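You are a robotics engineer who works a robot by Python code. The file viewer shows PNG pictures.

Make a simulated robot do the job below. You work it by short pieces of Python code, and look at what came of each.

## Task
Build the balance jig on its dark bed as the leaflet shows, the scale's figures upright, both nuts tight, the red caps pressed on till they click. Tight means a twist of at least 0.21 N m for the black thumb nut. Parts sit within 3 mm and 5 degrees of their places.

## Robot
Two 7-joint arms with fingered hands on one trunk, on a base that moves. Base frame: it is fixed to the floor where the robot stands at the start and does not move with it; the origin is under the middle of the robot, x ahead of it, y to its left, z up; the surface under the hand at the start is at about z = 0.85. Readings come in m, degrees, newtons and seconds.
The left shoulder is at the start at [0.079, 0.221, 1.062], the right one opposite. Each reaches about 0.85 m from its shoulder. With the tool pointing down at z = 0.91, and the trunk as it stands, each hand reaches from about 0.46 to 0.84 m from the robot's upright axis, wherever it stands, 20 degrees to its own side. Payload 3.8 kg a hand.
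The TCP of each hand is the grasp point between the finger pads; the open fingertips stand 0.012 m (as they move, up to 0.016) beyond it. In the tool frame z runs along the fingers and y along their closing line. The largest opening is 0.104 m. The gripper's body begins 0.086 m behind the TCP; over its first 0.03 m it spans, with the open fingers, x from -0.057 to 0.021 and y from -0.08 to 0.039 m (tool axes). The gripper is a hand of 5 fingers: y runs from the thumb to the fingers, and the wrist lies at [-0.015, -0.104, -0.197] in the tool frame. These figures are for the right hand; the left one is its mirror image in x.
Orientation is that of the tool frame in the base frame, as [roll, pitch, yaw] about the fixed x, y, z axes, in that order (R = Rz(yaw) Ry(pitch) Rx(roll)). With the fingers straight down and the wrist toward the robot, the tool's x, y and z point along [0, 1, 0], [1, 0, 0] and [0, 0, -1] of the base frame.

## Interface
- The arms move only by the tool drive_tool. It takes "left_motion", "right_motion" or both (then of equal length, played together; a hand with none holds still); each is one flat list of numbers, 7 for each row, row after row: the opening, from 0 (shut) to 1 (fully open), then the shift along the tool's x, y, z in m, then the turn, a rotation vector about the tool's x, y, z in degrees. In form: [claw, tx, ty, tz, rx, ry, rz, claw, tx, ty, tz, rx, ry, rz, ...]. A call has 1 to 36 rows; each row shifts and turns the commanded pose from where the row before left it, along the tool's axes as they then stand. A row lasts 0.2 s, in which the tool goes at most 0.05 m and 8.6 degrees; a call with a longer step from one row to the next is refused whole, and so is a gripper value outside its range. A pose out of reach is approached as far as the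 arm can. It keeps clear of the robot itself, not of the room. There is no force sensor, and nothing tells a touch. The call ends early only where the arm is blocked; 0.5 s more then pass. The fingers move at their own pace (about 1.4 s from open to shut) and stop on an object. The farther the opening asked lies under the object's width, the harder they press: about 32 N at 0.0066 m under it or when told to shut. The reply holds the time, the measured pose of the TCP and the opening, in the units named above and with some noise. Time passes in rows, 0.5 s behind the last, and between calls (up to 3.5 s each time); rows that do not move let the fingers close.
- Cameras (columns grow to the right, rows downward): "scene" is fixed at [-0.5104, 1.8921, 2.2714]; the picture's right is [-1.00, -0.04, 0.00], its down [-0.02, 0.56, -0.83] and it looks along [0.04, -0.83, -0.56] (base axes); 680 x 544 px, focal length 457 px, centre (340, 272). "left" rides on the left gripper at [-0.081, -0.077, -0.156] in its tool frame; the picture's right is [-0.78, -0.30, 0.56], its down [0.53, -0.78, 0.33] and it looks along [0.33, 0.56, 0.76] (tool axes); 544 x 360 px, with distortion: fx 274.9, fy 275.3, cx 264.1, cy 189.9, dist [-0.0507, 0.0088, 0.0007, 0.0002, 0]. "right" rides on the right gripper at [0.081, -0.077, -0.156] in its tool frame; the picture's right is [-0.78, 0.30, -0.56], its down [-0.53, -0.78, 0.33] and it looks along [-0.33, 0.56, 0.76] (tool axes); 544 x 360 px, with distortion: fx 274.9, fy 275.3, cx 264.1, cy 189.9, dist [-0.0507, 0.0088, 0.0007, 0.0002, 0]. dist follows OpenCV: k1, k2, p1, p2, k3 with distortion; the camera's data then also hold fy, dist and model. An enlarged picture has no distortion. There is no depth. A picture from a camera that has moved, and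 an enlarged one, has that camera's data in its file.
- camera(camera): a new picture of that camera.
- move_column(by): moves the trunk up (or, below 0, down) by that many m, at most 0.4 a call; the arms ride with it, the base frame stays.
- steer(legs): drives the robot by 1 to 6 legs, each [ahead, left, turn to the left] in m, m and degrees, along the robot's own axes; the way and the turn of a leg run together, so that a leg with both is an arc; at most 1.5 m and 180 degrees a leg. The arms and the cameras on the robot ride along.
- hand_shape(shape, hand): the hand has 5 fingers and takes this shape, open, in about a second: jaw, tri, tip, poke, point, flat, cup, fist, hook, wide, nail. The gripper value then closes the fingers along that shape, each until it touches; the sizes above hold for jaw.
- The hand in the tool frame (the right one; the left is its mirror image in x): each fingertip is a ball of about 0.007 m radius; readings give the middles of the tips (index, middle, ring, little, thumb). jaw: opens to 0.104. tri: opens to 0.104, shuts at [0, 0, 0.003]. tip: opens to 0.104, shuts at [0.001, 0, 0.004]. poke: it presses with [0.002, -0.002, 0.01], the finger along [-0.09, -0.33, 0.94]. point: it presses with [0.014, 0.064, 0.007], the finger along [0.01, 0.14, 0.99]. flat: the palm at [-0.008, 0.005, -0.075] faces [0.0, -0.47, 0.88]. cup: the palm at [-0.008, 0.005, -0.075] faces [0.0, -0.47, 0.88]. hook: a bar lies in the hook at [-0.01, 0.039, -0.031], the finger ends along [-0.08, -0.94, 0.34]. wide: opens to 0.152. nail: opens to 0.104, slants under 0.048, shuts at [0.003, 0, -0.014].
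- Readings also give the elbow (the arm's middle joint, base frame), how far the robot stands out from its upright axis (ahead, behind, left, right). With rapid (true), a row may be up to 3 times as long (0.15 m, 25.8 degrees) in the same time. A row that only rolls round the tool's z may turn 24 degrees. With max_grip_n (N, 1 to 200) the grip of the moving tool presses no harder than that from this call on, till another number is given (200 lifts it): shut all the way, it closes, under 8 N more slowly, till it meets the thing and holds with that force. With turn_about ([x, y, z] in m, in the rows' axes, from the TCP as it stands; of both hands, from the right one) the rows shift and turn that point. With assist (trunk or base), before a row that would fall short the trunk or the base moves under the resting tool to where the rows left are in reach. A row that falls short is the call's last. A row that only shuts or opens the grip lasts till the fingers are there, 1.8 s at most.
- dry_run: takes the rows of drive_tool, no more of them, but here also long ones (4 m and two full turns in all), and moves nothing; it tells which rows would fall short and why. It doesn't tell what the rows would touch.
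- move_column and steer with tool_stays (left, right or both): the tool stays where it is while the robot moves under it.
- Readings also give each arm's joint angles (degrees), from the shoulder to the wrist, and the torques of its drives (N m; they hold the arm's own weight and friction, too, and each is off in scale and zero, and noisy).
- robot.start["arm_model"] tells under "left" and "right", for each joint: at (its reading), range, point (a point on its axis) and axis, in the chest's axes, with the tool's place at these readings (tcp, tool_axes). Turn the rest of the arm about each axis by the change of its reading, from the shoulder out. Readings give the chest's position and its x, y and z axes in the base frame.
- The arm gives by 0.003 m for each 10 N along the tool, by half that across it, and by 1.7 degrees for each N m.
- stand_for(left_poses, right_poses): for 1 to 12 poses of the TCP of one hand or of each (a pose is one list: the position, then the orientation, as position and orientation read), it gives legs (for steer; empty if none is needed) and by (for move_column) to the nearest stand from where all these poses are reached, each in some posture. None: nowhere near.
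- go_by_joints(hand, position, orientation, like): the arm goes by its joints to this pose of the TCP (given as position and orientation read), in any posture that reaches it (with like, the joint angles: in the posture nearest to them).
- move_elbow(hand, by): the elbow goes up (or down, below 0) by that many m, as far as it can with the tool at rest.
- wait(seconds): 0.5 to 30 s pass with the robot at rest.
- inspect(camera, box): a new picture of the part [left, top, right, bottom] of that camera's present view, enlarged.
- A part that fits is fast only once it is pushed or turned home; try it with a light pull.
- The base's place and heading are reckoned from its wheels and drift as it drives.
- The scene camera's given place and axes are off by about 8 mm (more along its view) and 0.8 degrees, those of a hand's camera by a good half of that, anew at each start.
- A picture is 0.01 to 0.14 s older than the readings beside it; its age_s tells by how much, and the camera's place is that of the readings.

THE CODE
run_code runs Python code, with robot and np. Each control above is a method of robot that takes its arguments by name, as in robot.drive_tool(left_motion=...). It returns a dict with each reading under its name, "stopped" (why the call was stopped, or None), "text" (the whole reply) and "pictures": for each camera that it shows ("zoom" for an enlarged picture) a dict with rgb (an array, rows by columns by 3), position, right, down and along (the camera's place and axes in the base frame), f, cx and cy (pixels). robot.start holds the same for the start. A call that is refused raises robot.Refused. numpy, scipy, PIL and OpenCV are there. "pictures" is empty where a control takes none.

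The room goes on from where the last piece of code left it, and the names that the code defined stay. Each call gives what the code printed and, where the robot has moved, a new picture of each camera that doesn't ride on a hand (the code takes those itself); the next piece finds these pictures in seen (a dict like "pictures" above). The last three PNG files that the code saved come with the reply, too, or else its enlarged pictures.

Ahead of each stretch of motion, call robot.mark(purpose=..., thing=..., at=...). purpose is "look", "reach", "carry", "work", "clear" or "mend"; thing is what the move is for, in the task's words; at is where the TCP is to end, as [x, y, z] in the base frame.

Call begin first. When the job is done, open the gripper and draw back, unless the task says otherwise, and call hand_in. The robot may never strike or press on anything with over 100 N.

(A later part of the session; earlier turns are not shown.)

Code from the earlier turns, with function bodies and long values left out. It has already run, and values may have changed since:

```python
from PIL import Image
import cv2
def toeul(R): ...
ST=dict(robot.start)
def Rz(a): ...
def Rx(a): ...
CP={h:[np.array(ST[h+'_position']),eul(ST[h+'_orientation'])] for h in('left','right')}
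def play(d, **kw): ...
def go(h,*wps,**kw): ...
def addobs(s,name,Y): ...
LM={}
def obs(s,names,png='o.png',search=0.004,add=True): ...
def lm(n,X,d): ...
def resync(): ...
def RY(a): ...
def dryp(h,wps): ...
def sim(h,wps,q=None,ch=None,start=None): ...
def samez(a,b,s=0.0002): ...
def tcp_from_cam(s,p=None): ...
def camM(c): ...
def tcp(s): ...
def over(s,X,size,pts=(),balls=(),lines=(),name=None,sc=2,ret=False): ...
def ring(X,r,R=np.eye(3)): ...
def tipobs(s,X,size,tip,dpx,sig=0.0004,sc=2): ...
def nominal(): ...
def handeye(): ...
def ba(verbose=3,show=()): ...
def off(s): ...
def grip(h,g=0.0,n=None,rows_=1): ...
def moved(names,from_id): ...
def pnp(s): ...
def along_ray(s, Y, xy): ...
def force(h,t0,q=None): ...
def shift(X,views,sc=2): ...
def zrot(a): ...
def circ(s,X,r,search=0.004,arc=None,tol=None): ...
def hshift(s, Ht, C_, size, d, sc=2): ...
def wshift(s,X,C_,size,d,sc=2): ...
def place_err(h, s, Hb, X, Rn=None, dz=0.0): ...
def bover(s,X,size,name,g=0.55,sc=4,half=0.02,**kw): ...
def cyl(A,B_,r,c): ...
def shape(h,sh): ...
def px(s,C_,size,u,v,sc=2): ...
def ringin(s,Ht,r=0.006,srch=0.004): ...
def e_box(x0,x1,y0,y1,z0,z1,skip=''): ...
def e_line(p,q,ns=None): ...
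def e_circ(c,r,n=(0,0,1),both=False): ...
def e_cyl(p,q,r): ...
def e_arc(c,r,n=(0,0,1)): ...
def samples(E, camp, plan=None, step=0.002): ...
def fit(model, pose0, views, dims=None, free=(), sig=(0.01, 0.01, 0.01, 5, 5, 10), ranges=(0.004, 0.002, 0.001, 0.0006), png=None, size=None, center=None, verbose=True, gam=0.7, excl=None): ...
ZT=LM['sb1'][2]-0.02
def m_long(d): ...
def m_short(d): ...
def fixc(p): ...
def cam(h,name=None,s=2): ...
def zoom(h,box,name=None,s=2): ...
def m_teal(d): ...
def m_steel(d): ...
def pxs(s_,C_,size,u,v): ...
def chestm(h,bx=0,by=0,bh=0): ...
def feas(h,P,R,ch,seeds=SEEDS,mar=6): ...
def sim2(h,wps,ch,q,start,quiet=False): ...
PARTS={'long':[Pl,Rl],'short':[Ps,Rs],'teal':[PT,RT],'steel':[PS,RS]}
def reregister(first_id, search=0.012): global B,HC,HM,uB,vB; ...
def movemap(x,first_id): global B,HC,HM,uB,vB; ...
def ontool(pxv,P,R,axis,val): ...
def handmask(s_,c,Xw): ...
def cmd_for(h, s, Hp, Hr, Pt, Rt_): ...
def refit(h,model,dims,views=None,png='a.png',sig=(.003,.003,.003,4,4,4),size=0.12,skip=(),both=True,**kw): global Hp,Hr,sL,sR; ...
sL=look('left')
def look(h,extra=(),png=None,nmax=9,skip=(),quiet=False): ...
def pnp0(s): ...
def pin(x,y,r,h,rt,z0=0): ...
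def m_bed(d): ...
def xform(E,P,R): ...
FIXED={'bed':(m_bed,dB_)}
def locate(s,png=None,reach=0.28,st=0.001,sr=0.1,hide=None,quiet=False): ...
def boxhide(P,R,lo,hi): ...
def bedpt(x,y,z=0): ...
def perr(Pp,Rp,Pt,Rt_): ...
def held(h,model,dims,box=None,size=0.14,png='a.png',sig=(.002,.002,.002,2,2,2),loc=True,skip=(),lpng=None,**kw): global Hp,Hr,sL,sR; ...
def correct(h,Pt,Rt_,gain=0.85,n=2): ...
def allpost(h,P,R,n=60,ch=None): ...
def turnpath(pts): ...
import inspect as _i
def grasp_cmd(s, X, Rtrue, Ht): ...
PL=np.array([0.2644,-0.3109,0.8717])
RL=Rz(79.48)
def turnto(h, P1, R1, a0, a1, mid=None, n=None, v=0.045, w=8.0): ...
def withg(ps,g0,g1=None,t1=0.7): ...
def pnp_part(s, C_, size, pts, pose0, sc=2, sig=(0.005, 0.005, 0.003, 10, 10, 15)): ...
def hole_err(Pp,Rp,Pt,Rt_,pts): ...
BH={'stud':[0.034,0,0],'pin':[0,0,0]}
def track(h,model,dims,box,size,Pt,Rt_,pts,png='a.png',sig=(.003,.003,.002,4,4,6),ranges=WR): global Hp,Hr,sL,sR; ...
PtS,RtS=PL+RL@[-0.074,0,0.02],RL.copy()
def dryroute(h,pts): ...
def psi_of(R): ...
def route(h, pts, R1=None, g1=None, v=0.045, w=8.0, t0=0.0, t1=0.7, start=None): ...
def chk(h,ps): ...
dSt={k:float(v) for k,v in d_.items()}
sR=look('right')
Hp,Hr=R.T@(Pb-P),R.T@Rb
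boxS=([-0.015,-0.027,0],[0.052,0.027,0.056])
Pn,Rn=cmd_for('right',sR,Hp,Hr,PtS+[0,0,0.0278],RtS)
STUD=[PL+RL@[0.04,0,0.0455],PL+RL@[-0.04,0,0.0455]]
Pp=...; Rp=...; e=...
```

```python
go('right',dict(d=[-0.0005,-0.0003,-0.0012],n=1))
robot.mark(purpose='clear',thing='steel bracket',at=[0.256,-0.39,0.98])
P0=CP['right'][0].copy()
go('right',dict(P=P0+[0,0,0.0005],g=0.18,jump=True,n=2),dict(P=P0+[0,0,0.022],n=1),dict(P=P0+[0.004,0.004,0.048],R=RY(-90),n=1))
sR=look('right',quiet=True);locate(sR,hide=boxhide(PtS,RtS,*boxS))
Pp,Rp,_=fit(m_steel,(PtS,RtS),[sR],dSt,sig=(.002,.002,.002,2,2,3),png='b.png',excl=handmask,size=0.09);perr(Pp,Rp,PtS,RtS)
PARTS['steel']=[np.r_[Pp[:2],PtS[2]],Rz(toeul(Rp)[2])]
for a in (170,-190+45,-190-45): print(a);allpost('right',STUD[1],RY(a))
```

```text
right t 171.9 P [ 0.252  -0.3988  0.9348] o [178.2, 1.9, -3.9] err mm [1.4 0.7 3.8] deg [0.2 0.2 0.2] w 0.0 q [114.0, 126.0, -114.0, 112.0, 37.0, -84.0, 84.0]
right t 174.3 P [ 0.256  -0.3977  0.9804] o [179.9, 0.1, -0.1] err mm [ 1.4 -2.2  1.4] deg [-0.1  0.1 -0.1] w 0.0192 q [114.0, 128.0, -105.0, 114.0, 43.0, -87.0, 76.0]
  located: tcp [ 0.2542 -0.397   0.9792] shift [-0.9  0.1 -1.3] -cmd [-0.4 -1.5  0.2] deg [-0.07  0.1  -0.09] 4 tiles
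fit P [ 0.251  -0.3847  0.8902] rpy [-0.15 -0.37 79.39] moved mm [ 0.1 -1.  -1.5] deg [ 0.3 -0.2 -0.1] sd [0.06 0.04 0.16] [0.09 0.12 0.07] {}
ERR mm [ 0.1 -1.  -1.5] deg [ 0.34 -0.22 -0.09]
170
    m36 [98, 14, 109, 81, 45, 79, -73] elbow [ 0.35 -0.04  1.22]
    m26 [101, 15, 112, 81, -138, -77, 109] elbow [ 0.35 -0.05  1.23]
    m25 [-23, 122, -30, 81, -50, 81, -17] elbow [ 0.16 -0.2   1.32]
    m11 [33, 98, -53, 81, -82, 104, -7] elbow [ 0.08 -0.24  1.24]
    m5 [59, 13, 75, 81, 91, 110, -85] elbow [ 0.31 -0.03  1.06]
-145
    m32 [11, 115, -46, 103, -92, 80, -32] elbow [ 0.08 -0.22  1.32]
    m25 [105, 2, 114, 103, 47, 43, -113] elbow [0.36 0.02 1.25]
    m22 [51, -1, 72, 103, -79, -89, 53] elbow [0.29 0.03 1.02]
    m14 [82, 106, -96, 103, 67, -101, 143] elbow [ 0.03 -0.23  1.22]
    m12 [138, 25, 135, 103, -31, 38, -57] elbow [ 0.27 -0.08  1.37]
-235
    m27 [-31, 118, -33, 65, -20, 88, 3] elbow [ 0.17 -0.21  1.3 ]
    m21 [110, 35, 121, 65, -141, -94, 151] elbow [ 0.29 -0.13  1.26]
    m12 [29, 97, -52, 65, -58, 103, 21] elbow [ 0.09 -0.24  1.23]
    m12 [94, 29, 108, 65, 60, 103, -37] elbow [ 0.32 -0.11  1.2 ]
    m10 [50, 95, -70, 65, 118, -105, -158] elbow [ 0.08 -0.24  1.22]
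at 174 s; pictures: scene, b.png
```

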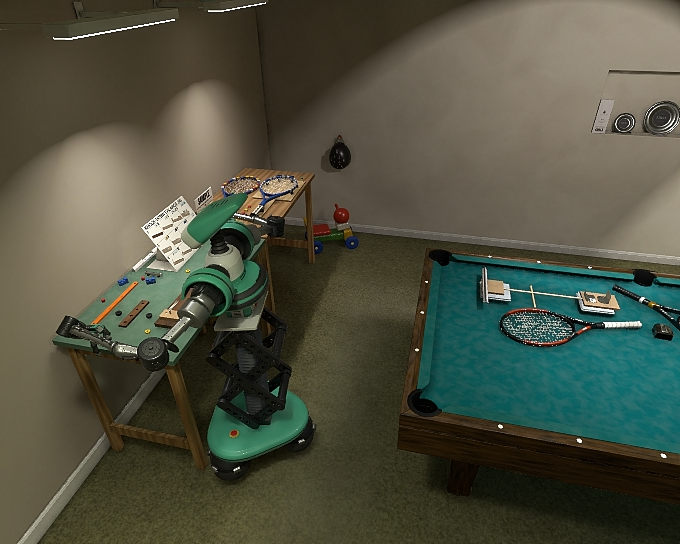

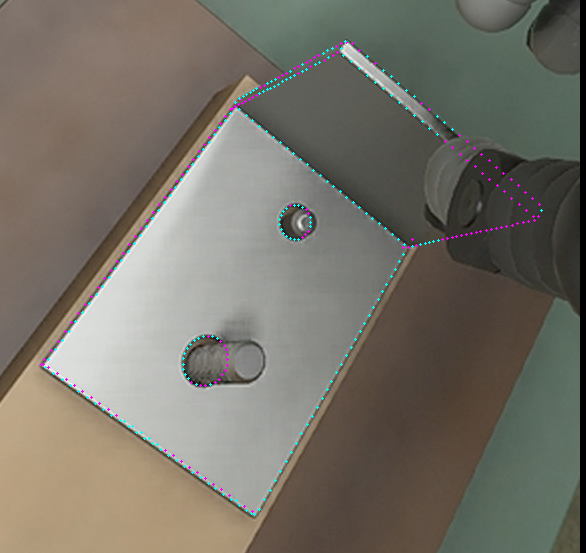

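```python
PARTS['steel']=[PtS+[0.0001,-0.0004,0],RtS.copy()];FIXED['steel']=(m_steel,dSt)
def m_spacer(d): return e_circ([0,0,d['h']],d['r'])+e_circ([0,0,d['h']],d['b'])+e_arc([0,0,0],d['r'])+e_cyl([0,0,0.001],[0,0,d['h']-0.001],d['r'])
dY=dict(r=0.011,b=0.0046,h=0.008)
Y2=LM['y2'].copy();aY=-55
robot.mark(purpose='reach',thing='yellow spacer',at=[*Y2[:2].round(3).tolist(),0.861])
Ph=np.r_[Y2[:2],0.886]
ps=route('right',[([0.33,-0.31,0.985],-78),(Ph+[-0.018,-0.015,0.045],aY-2),(Ph,aY)],R1=RY(aY)@Rx(-2.5),g1=0.28)
if chk('right',ps): play({'right':ps})
sR=look('right',extra=['y2'],png='o.png');locate(sR,'l.png')
Pp,Rp,d_=fit(m_spacer,(np.r_[Y2[:2],ZT],np.eye(3)),[sR],dY,free=('b','h','r'),sig=(.002,.002,.0003,.1,.1,.1),png='a.png',excl=handmask,size=0.03)
print(ST['right_fingertips'])
```

```text
8 rows: every row is in reach
right 
right t 176.5 P [ 0.4515 -0.1966  0.8895] o [177.7, -0.1, 35.0] err mm [-0.8  1.5  3.5] deg [0.2 0.  0. ] w 0.0289 q [109.0, 91.0, -129.0, 118.0, 36.0, -71.0, 99.0]
snap 128 right used {'y2': 0.02} not [] 
   tcp [ 0.4519 -0.1953  0.8885] -cmd mm [-0.5  2.8  2.5] deg [ 0.27  0.05 -0.02] -rd [ 0.4  1.3 -1. ]
  located: tcp [ 0.4526 -0.1955  0.8884] shift [ 0.7 -0.2 -0.1] -cmd [0.2 2.6 2.4] deg [ 0.25  0.03 -0.04] 2 tiles
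code66:39: RuntimeWarning: invalid value encountered in divide
  _,p,q,r=e;a=(q-p)/np.linalg.norm(q-p);nn=np.cross(a,camp-p);nn/=np.linalg.norm(nn)
Traceback (most recent call last):
  File "code121", line 10, in <module>
    Pp,Rp,d_=fit(m_spacer,(np.r_[Y2[:2],ZT],np.eye(3)),[sR],dY,free=('b','h','r'),sig=(.002,.002,.0003,.1,.1,.1),png='a.png',excl=handmask,size=0.03)
             ~~~^^^^^^^^^^^^^^^^^^^^^^^^^^^^^^^^^^^^^^^^^^^^^^^^^^^^^^^^^^^^^^^^^^^^^^^^^^^^^^^^^^^^^^^^^^^^^^^^^^^^^^^^^^^^^^^^^^^^^^^^^^^^^^^^^^^^^
  File "code66", line 80, in fit
    so=least_squares(f,x,x_scale=1e-3,max_nfev=15);x=so.x
  File "code66", line 79, in f
    return np.r_[np.concatenate(r),x_*w0]
                 ~~~~~~~~~~~~~~^^^
ValueError: need at least one array to concatenate
at 177 s; pictures: scene, o.png, l.png
```

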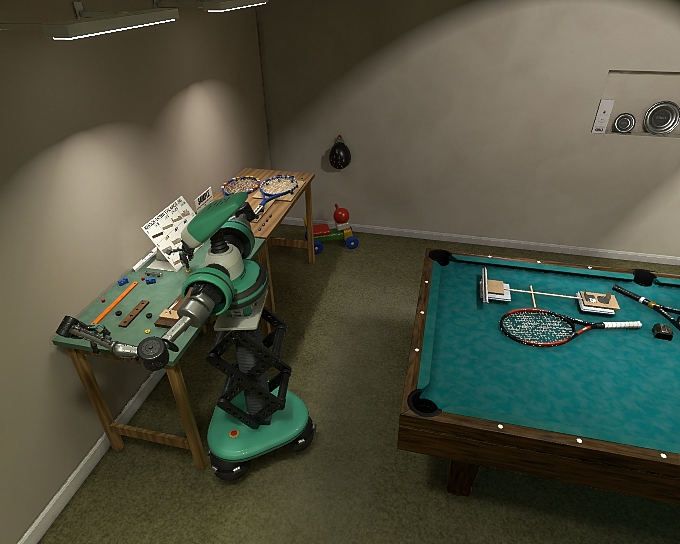

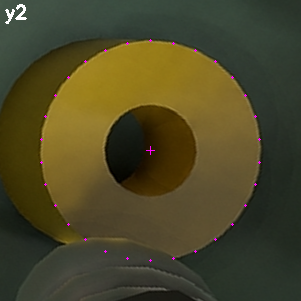

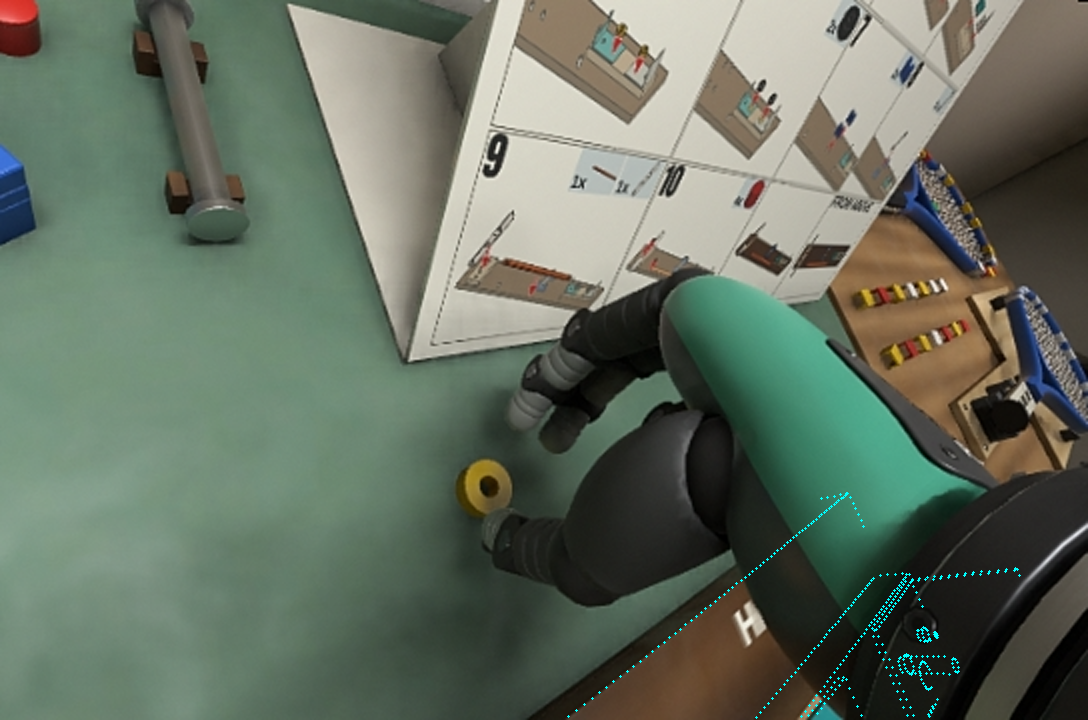

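```python
exec(_i.getsource(fit).replace("samples(model(dims),np.array([0,0,1.]))","samples(model(dims),np.array([0.013,0.007,1.]))"))
sR=look('right',extra=['y2'],png='o.png');S_y2=sR
Pp,Rp,d_=fit(m_spacer,(np.r_[Y2[:2],ZT],np.eye(3)),[sR],dY,free=('b','h','r'),sig=(.002,.002,.0001,.1,.1,.1),png='a.png',excl=handmask,size=0.03,ranges=(0.002,0.001,0.0006))
print(ST['right_fingertips'])
ims=[]
for b in ([40,0,131,60],[65,70,156,130],[0,60,91,120],[20,0,200,120]):
    t=zoom('right',b);t['k']=544/(b[2]-b[0]);S_y2['z'].append(t);ims.append(cv2.resize(t['rgb'],(544,360)))
Image.fromarray(np.vstack([np.hstack(ims[0:2]),np.hstack(ims[2:4])])).save('z.png')
```

```text
snap 129 right used {'y2': 0.02} not [] 
   tcp [ 0.4519 -0.1953  0.8885] -cmd mm [-0.5  2.8  2.5] deg [ 0.27  0.05 -0.02] -rd [ 0.4  1.3 -1. ]
fit P [ 0.4523 -0.1982  0.8497] rpy [ 0.  0. -0.] moved mm [-0.  -0.1  0. ] deg [ 0.  0. -0.] sd [0.03 0.08 0.06] [0.06 0.06 0.06] {'b': np.float64(4.5), 'h': np.float64(7.9), 'r': np.float64(11.0)}
[[0.0083, 0.0225, 0.0037], [-0.0094, 0.0222, 0.0035], [-0.025, -0.007, -0.0544], [-0.0367, -0.0079, -0.0618], [0.0001, -0.022, 0.0026]]
at 177 s; pictures: o.png, a.png, z.png
```

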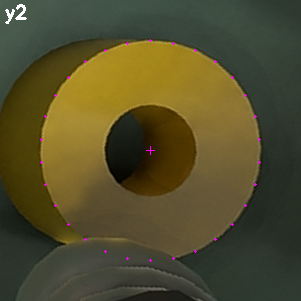

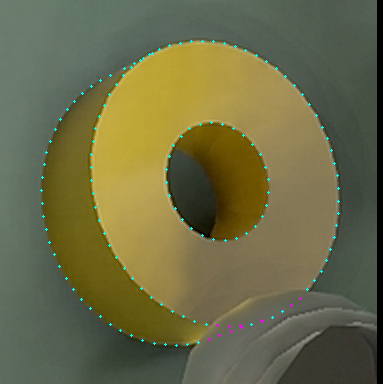

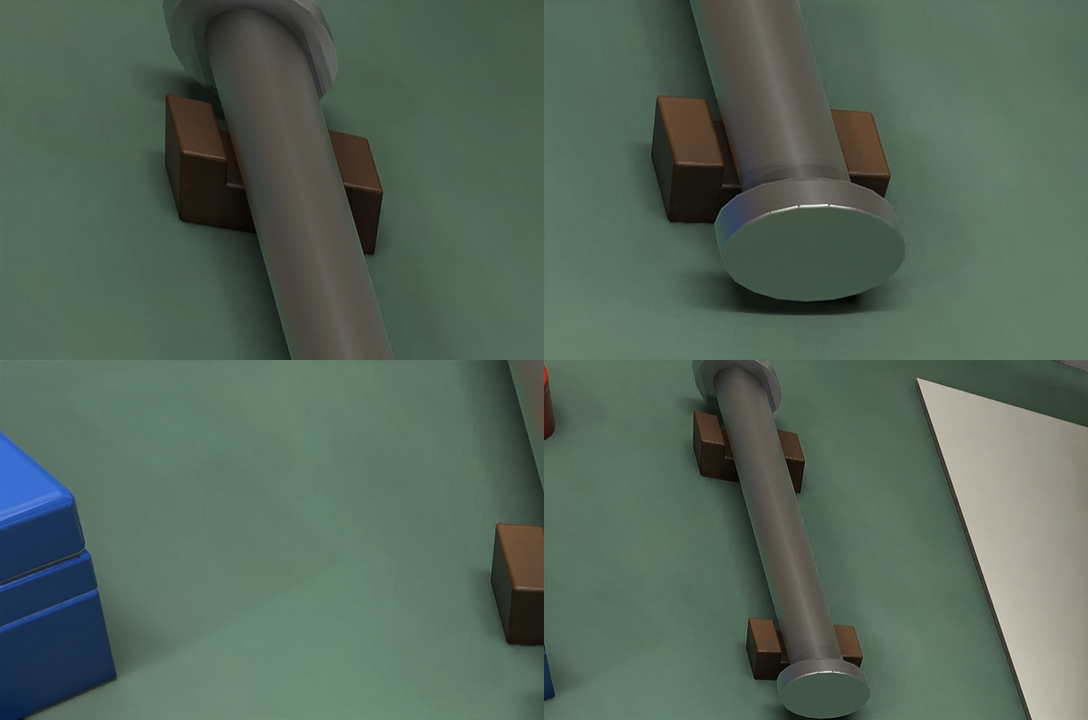

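```python
dY=dict(r=0.011,b=0.0045,h=0.008);Pb=Pp.copy()
Pg,Rg=grasp_cmd(sR,Pb+[0,0,0.0066],RY(aY)@Rx(-1.5),[0,0.0008,0.0035]);print(Pg)
go('right',dict(P=Pg+[0,0,0.008],R=Rg,g=0.25,n=2),dict(P=Pg,n=2))
sR=look('right',extra=['y2'],png='o.png');P,R=tcp(sR);print('spacer in tool',(R.T@(Pb-P)*1000).round(1),ST['right_fingertips'])
bover(sR,Pb+[0,0,0.008],0.045,'a.png',half=0.035,sc=3,balls=[(P+R@np.array(t),0.007) for t in np.array(ST['right_fingertips'])[[0,1,4]]],lines=[ring(Pb+[0,0,0.008],0.011)])
```

```text
[ 0.4523 -0.2002  0.8572]
right t 177.8 P [ 0.4526 -0.1995  0.862 ] o [178.5, 0.0, 34.9] err mm [0.3 0.7 4.8] deg [ 0.3  0.  -0.1] w 0.0263 q [106.0, 89.0, -130.0, 115.0, 35.0, -66.0, 102.0]
snap 130 right used {'y2': 0.02} not [] 
   tcp [ 0.4509 -0.198   0.8609] -cmd mm [-1.3  2.2  3.6] deg [ 0.25  0.1  -0.1 ] -rd [-1.7  1.5 -1.1]
spacer in tool [ 1.1  0.6 11.2] [[0.0087, 0.0202, 0.0037], [-0.0087, 0.0206, 0.0036], [-0.025, -0.007, -0.0544], [-0.0373, -0.0078, -0.0612], [-0.0001, -0.019, 0.0022]]
at 178 s; pictures: scene, o.png, a.png
```

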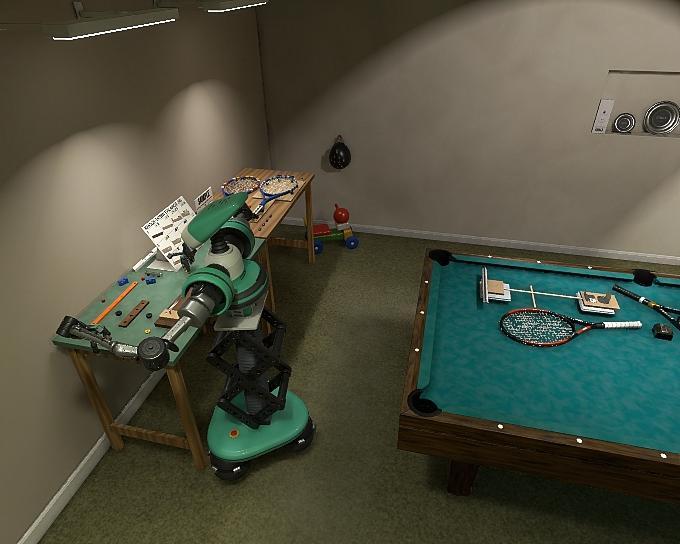

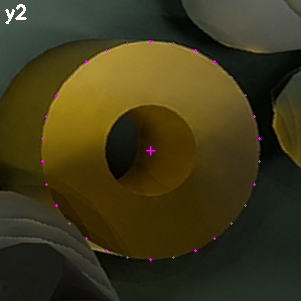

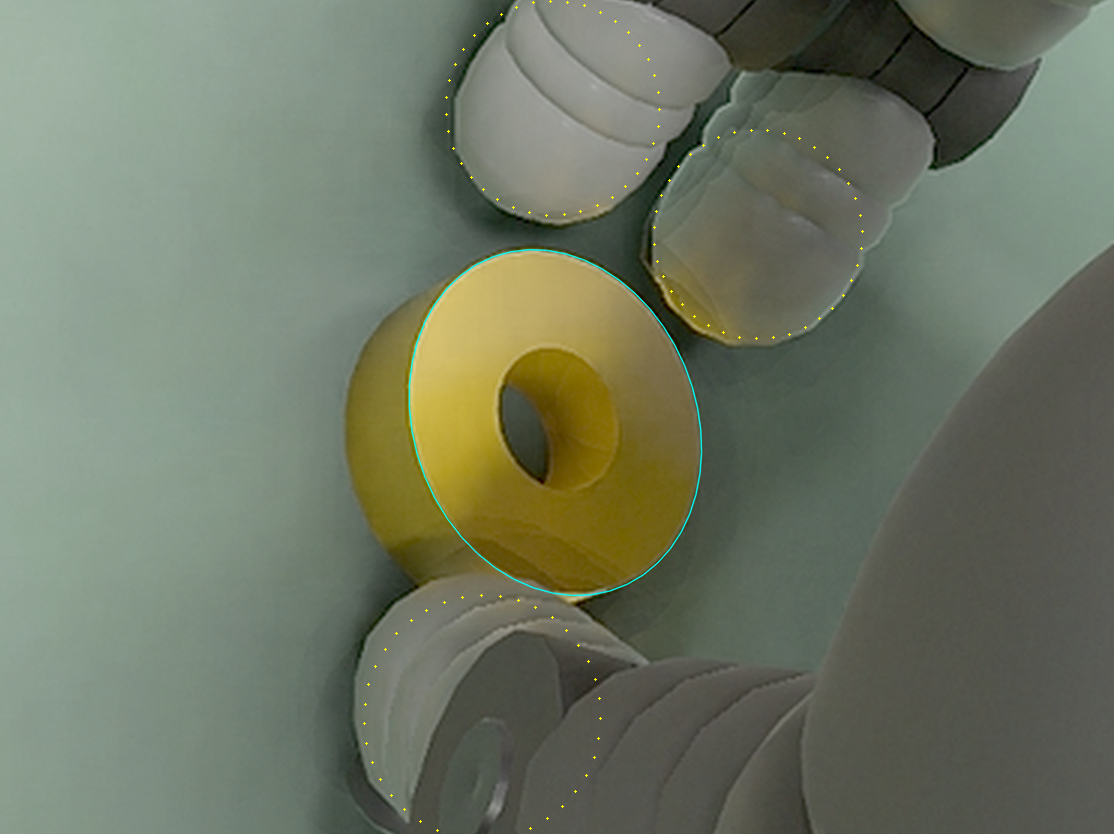

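```python
go('right',dict(d=[0.0005,0.0003,-0.0008],R=CP['right'][1]@Rx(-1.2),n=1))
grip('right',0.105,5)
sR=look('right',quiet=True);P,R=tcp(sR);Hp,Hr=R.T@(Pb-P),R.T
Pp,Rp=held('right',m_spacer,dY,size=0.03,loc=False,png='a0.png',sig=(.002,.002,.002,8,8,.1),ranges=(0.003,0.002,0.001,0.0006))
print((Hp*1000).round(1),(Hr[:,2]).round(3),ST['right_fingertips'],ST['right_width'])
robot.mark(purpose='carry',thing='yellow spacer',at=[*STUD[0][:2].round(3).tolist(),0.905])
go('right',dict(d=[0,0,0.016],n=2))
Pp,Rp=held('right',m_spacer,dY,size=0.03,loc=False,sig=(.002,.002,.002,8,8,.1),ranges=(0.003,0.002,0.001,0.0006))
print((Hp*1000).round(1),(Hr[:,2]).round(3),ST['right_fingertips'],ST['right_width'])
```

```text
right t 178.5 P [ 0.4535 -0.1988  0.864 ] o [177.2, -0.1, 35.1] err mm [0.7 1.1 7.6] deg [ 0.2 -0.1  0.1] w 0.0269 q [106.0, 88.0, -130.0, 115.0, 33.0, -67.0, 103.0]
right t 179.6 P [ 0.4532 -0.1971  0.8632] o [177.3, 0.0, 35.1] err mm [0.4 2.8 6.8] deg [0.3 0.  0.1] w 0.0144 q [106.0, 88.0, -130.0, 115.0, 34.0, -67.0, 103.0]
snap 132 right used {} not [] 
   tcp [ 0.452  -0.1974  0.8629] -cmd mm [-0.8  2.6  6.5] deg [0.27 0.01 0.11] -rd [-1.2 -0.3 -0.3]
fit P [ 0.4521 -0.1971  0.8496] rpy [-0.26  0.16 -0.  ] moved mm [-0.2  1.  -0.1] deg [-0.3  0.2  0. ] sd [0.07 0.34 0.42] [0.49 0.51 0.06] {}
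[ 0.2 -0.7 13.3] [ 0.006  0.045 -0.999] [[0.0095, 0.0143, 0.0036], [-0.0093, 0.0125, 0.0022], [-0.0248, -0.0071, -0.0587], [-0.0357, -0.0074, -0.0651], [-0.0013, -0.0164, 0.0034]] 0.0144
right t 180.5 P [ 0.4518 -0.2005  0.8731] o [177.0, 0.2, 35.0] err mm [-1.  -0.6  0.7] deg [-0.1  0.  -0. ] w 0.0129 q [106.0, 90.0, -129.0, 116.0, 34.0, -68.0, 102.0]
snap 133 right used {} not [] 
   tcp [ 0.4518 -0.2007  0.8731] -cmd mm [-1.  -0.8  0.6] deg [-0.03  0.01  0.04] -rd [-0.  -0.2 -0. ]
fit P [ 0.4529 -0.1997  0.8588] rpy [ 7.21 -0.12 -0.06] moved mm [ 1.   0.9 -1. ] deg [ 7.8 -0.3 -0. ] sd [0.19 0.64 0.82] [1.19 1.56 0.06] {}
[ 1.5 -1.  14.3] [-0.076  0.153 -0.985] [[0.0085, 0.0109, 0.0035], [-0.0084, 0.013, 0.0047], [-0.0254, -0.0063, -0.0641], [-0.0374, -0.0058, -0.0687], [-0.0002, -0.013, 0.0014]] 0.0129
at 180 s; pictures: scene, a0.png, a.png
```

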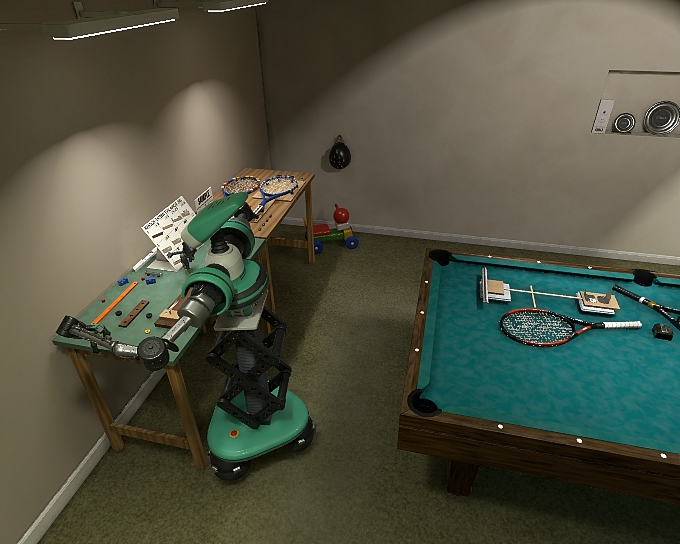

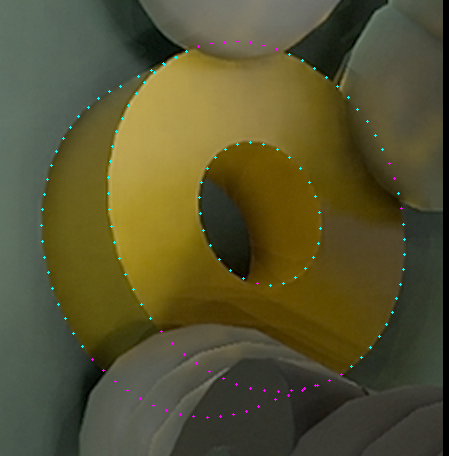

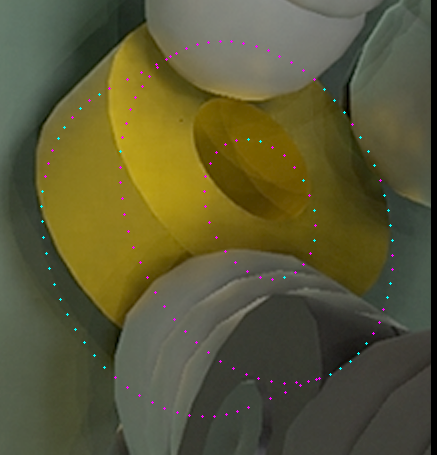

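```python
P,R=tcp(sR);best=[]
for tx in (20,35,50):
    R0=R@Rx(180)@Rx(tx)
    for sg in (1,-1):
        R0=R@Rx(180+sg*tx);P0=P+R@[0,0,0.0095]-R0@[0,0,0.004]
        a,b,_=fit(m_spacer,(P0,R0),[sR],dY,sig=(.003,.003,.003,15,15,15),png='t%d.png'%len(best),excl=handmask,size=0.03,ranges=(0.003,0.002,0.001,0.0006),verbose=False)
        best.append((a,b));print(tx,sg,a,b[:,2].round(2),(R.T@(a-P)*1000).round(1))
Image.fromarray(np.hstack([cv2.resize(np.array(Image.open('t%d.png'%i)),(260,260)) for i in range(6)])).save('a.png')
bover(sR,P+R@[0,0,0.008],0.045,'b.png',half=0.035,sc=3)
```

```text
20 1 [ 0.4541 -0.2002  0.8588] [ 0.22 -0.26  0.94] [ 2.2  0.1 14.3]
20 -1 [ 0.4543 -0.2006  0.8589] [-0.25  0.38  0.89] [ 2.2  0.6 14.2]
35 1 [ 0.4541 -0.1998  0.8593] [ 0.22 -0.26  0.94] [ 2.4 -0.1 13.8]
35 -1 [ 0.4559 -0.201   0.8603] [-0.53  0.5   0.69] [ 3.2  1.9 12.9]
50 1 [ 0.4507 -0.1982  0.8599] [ 0.43 -0.45  0.78] [ 0.6 -3.4 13. ]
50 -1 [ 0.4562 -0.2034  0.8597] [-0.49  0.66  0.57] [ 2.1  4.1 13.6]
at 180 s; pictures: t5.png, a.png, b.png
```

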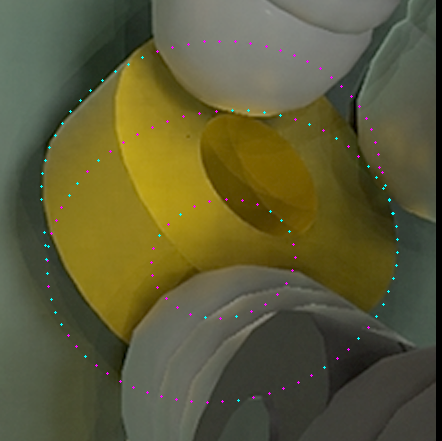

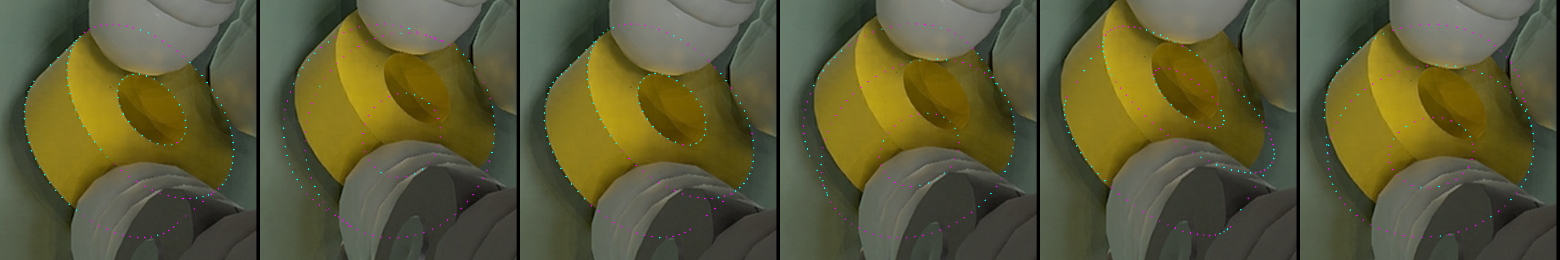

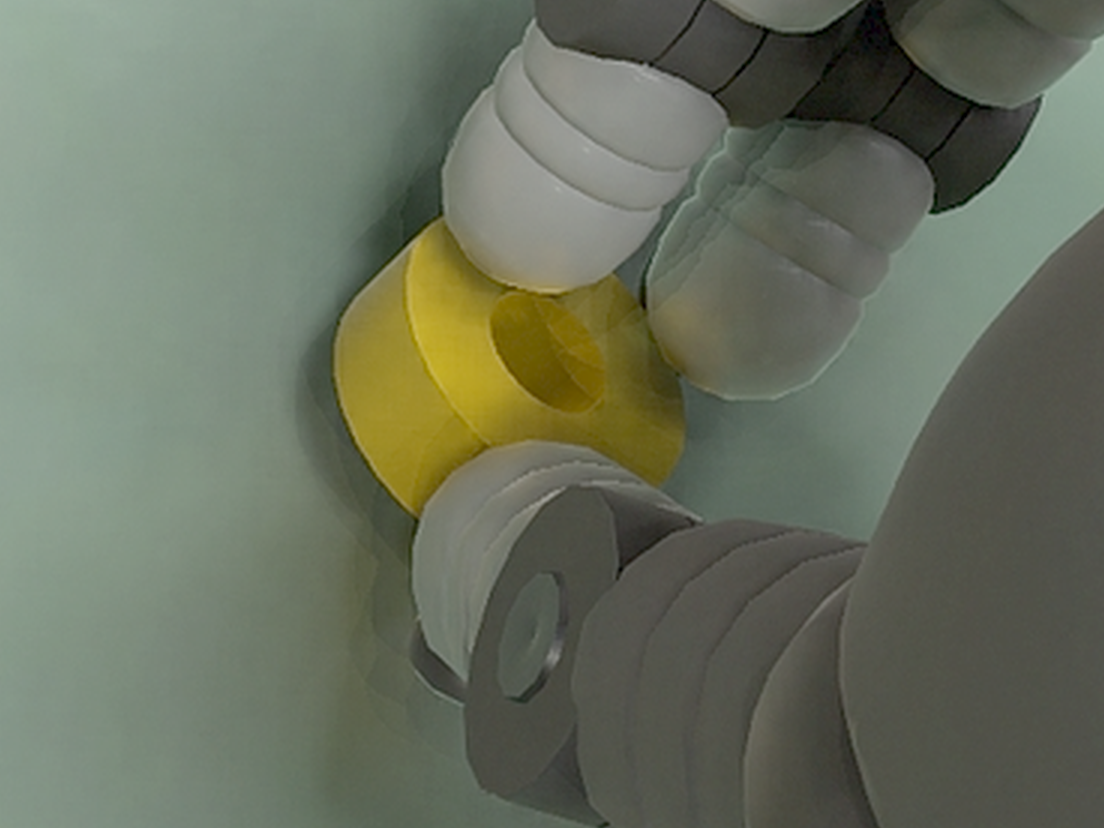

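```python
robot.mark(purpose='mend',thing='yellow spacer',at=[0.452,-0.198,0.885])
P0=CP['right'][0].copy()
go('right',dict(P=P0+[0,0,-0.0105],n=2),dict(P=P0+[0,0,-0.0105],g=0.27,jump=True,n=2),dict(P=P0+[0,0,0.012],R=RY(aY),n=2))
shape('right','nail')
go('right',dict(g=0.31,jump=True,n=1))
print(ST['right_fingertips'],ST['right_width'])
sR=look('right',quiet=True)
Y,rad,v=circ(sR,LM['y2'],0.011,0.008);print(Y,rad);LM['y2']=Y.copy()
P,R=tcp(sR);print(P)
bover(sR,P+R@[0,0,0.0],0.08,'b.png',half=0.06,sc=2,balls=[(P+R@np.array(t),0.007) for t in np.array(ST['right_fingertips'])[[0,1,4]]],lines=[ring(Y,0.011)])
sL=look('left',quiet=True);over(sL,P+R@[0,0,-0.03],0.12,name='c.png')
```

```text
right t 182.7 P [ 0.4515 -0.2011  0.8849] o [-180.0, 0.1, 34.9] err mm [-1.3 -1.2  0.5] deg [-0.1  0.1 -0.1] w 0.0296 q [107.0, 91.0, -126.0, 116.0, 39.0, -69.0, 96.0]
[[0.0008, 0.0569, 0.0031], [-0.0097, -0.0042, -0.0435], [-0.0249, -0.0065, -0.0558], [-0.0361, -0.0081, -0.0621], [0.0002, -0.0589, 0.0017]] 0.0982
right t 185.5 P [ 0.4517 -0.2011  0.8846] o [-180.0, 0.1, 34.9] err mm [-1.1 -1.2  0.2] deg [-0.1  0.1 -0.1] w 0.0311 q [107.0, 91.0, -126.0, 116.0, 39.0, -69.0, 96.0]
[[0.0026, 0.0211, -0.0142], [-0.0085, -0.0036, -0.0476], [-0.0249, -0.0065, -0.0558], [-0.0355, -0.0081, -0.0627], [0.0014, -0.0253, -0.0154]] 0.0311
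[ 0.4555 -0.1993  0.8577] 0.010975627407101084
[ 0.4522 -0.2002  0.8841]
Traceback (most recent call last):
  File "code126", line 11, in <module>
    sL=look('left',quiet=True);over(sL,P+R@[0,0,-0.03],0.12,name='c.png')
                               ~~~~^^^^^^^^^^^^^^^^^^^^^^^^^^^^^^^^^^^^^^
  File "code20", line 15, in over
    t=zat(s,X,size);c=cc(s,t);im=np.array(Image.fromarray(t['rgb']).resize((t['rgb'].shape[1]*sc,t['rgb'].shape[0]*sc),Image.LANCZOS))
                                                          ~^^^^^^^
TypeError: 'NoneType' object is not subscriptable
at 186 s; pictures: scene, b.png
```

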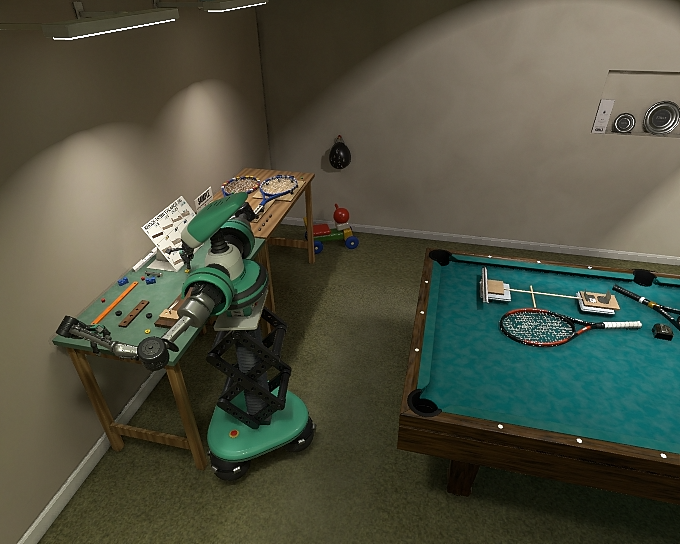

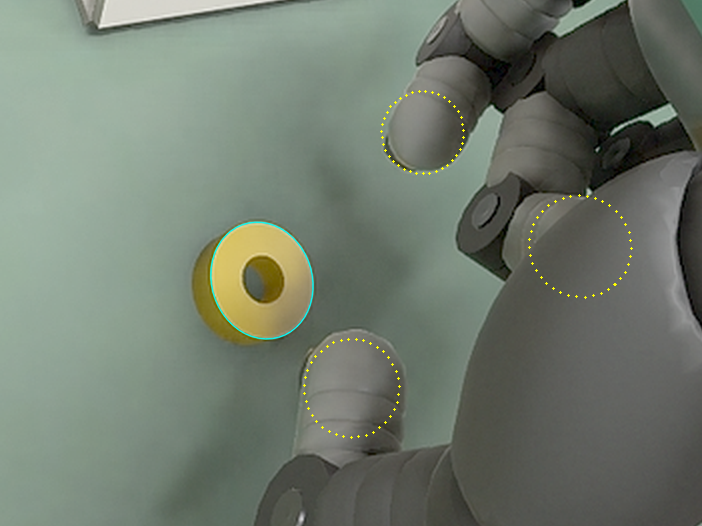

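```python
Pb=np.r_[Y[:2],ZT];HN=np.array([0.0021,-0.0017,-0.0148])
robot.mark(purpose='reach',thing='yellow spacer',at=[*Y[:2].round(3).tolist(),0.84])
Pg,Rg=grasp_cmd(sR,Pb+[0,0,0.0115],RY(aY),HN);Pg+=[-0.0005,-0.001,-0.001];print(Pg)
go('right',dict(P=Pg+[0,0,0.010],R=Rg,n=2),dict(P=Pg,n=1))
sR=look('right',extra=['y2'],png='o.png');P,R=tcp(sR);print('spacer in tool',(R.T@(Pb-P)*1000).round(1),ST['right_fingertips'])
bover(sR,Pb+[0,0,0.008],0.045,'a.png',half=0.035,sc=3,balls=[(P+R@np.array(t),0.007) for t in np.array(ST['right_fingertips'])[[0,4]]],lines=[ring(Pb+[0,0,0.008],0.011)])
```

```text
[ 0.4549 -0.2027  0.8458]
right t 186.6 P [ 0.4561 -0.2021  0.8474] o [-180.0, 0.1, 34.9] err mm [1.2 0.6 1.6] deg [-0.1  0.1 -0.2] w 0.0321 q [103.0, 87.0, -128.0, 112.0, 37.0, -64.0, 102.0]
snap 136 right used {'y2': 0.01} not [] 
   tcp [ 0.4547 -0.2019  0.8468] -cmd mm [-0.1  0.7  1.1] deg [-0.08  0.1  -0.09] -rd [-1.4  0.2 -0.6]
spacer in tool [ 2.1 -1.7 -2.9] [[0.0022, 0.0239, -0.0141], [-0.0091, -0.004, -0.0468], [-0.0249, -0.0065, -0.0558], [-0.0364, -0.0076, -0.0619], [0.0022, -0.0239, -0.0145]]
at 187 s; pictures: scene, o.png, a.png
```

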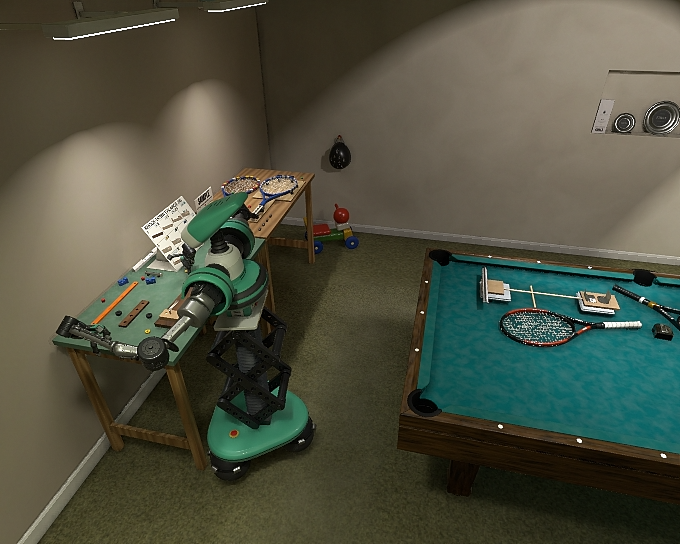

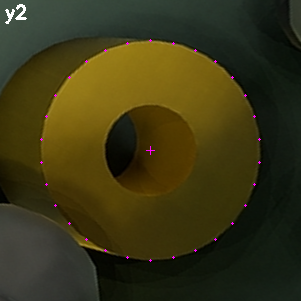

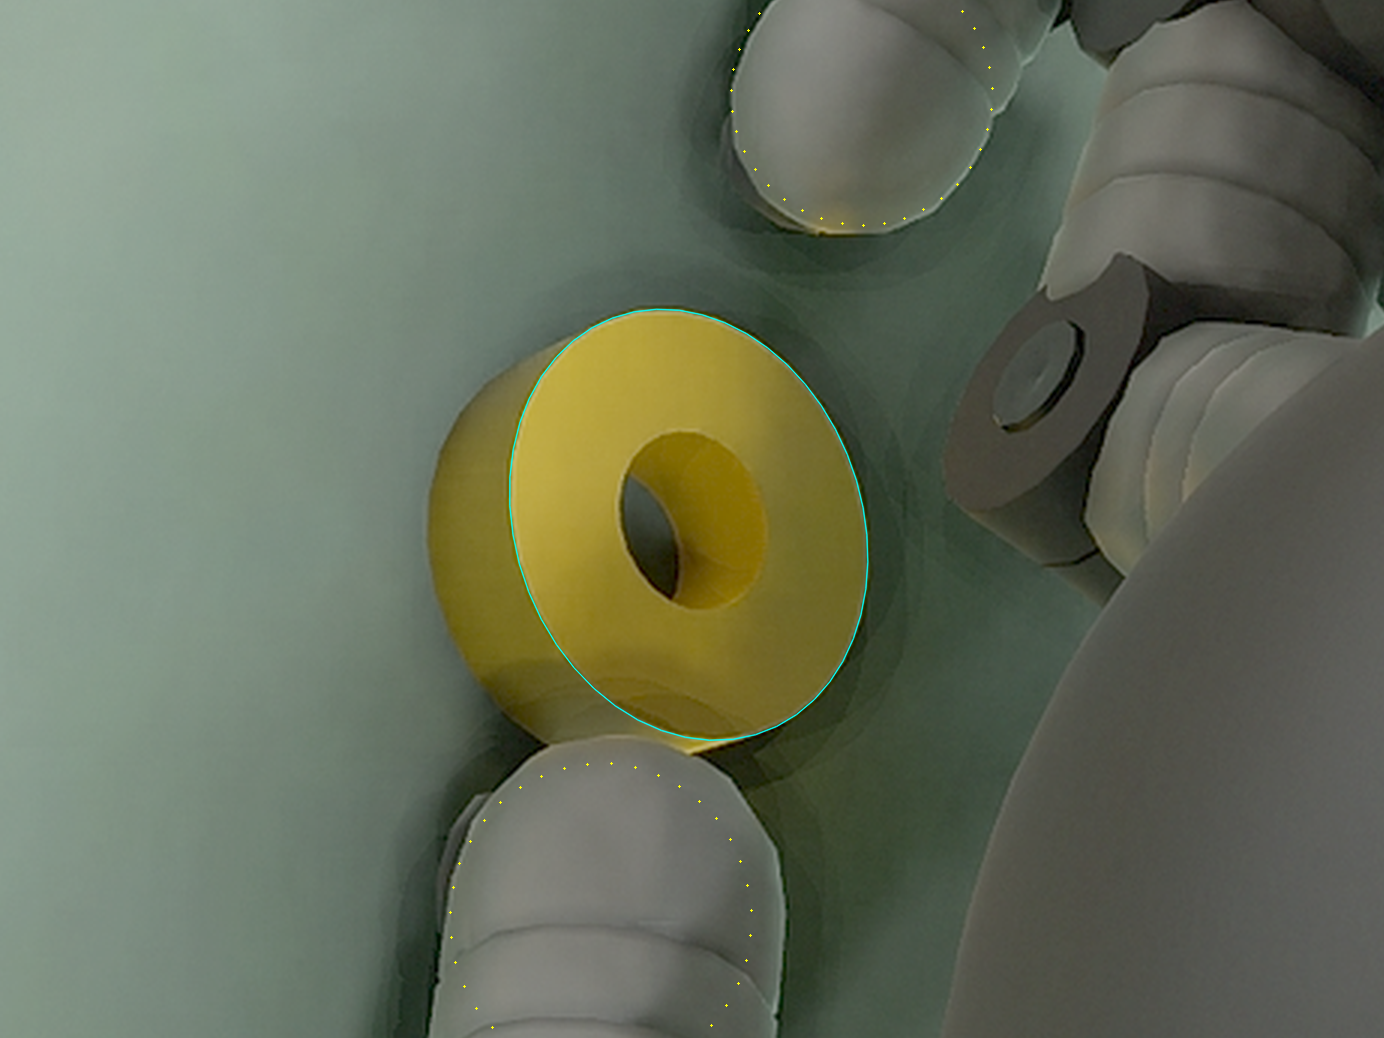

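```python
t0=np.array(ST['right_joint torques'])
go('right',dict(d=R@[0,-0.0015,0]+[0,0,-0.0065],n=2));print(force('right',t0).round(1))
grip('right',0,5)
sR=look('right',quiet=True);P,R=tcp(sR);Hp,Hr=R.T@(Pb-P),R.T
Pp,Rp=held('right',m_spacer,dY,size=0.03,loc=False,png='a0.png',sig=(.002,.002,.002,8,8,.1),ranges=(0.003,0.002,0.001,0.0006))
print((Hp*1000).round(1),(Hr[:,2]).round(3),ST['right_fingertips'],ST['right_width'])
robot.mark(purpose='carry',thing='yellow spacer',at=[*STUD[0][:2].round(3).tolist(),0.89])
go('right',dict(d=[0,0,0.016],n=2))
Pp,Rp=held('right',m_spacer,dY,size=0.03,loc=False,sig=(.002,.002,.002,12,12,.1),ranges=(0.003,0.002,0.001,0.0006))
print((Hp*1000).round(1),(Hr[:,2]).round(3),ST['right_fingertips'],ST['right_width'])
P,R=tcp(sR);bover(sR,Pp+[0,0,0.008],0.045,'b.png',half=0.03,sc=3)
```

```text
right t 187.3 P [ 0.4541 -0.2024  0.8426] o [179.7, 0.0, 34.9] err mm [ 0.1 -1.   3.3] deg [-0.3 -0.1 -0.2] w 0.0327 q [102.0, 86.0, -129.0, 111.0, 36.0, -63.0, 104.0]
[-0.   1.3 -4. ]
right t 188.0 P [ 0.4546 -0.2014  0.8438] o [179.8, 0.1, 35.1] err mm [0.6 0.  4.5] deg [-0.3  0.   0. ] w 0.0237 q [102.0, 86.0, -129.0, 112.0, 36.0, -63.0, 103.0]
snap 138 right used {} not [] 
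   tcp [ 0.4541 -0.2016  0.8435] -cmd mm [ 0.1 -0.2  4.2] deg [-0.25 -0.08  0.01] -rd [-0.5 -0.2 -0.3]
fit P [ 0.4552 -0.2001  0.8504] rpy [0.05 0.28 0.  ] moved mm [-0.3 -0.7  0.8] deg [ 0.   0.3 -0. ] sd [0.07 0.29 0.34] [0.37 0.45 0.06] {}
[ 1.8 -0.6 -7. ] [ 0.003  0.008 -1.   ] [[0.0018, 0.018, -0.0144], [-0.0091, -0.004, -0.0468], [-0.0249, -0.0065, -0.0558], [-0.0364, -0.0076, -0.0619], [0.0022, -0.0192, -0.0141]] 0.0237
right t 189.0 P [ 0.4522 -0.2013  0.8571] o [-180.0, 0.0, 35.1] err mm [-1.8  0.1  1.8] deg [-0.  0.  0.] w 0.0156 q [103.0, 88.0, -127.0, 113.0, 37.0, -65.0, 101.0]
snap 139 right used {} not [] 
   tcp [ 0.4517 -0.2018  0.8566] -cmd mm [-2.3 -0.3  1.3] deg [-0.09  0.06 -0.04] -rd [-0.5 -0.5 -0.5]
fit P [ 0.4532 -0.1999  0.8635] rpy [ 2.48  0.99 -0.01] moved mm [0.4 0.4 0. ] deg [ 2.3  0.6 -0. ] sd [0.07 0.31 0.37] [0.43 0.5  0.06] {}
[ 2.3 -0.7 -7. ] [-0.012  0.046 -0.999] [[0.003, 0.015, -0.0128], [-0.0086, -0.0046, -0.053], [-0.0253, -0.0068, -0.0609], [-0.036, -0.0071, -0.0659], [0.0033, -0.0164, -0.0149]] 0.0156
at 189 s; pictures: scene, a0.png, a.png, b.png
```

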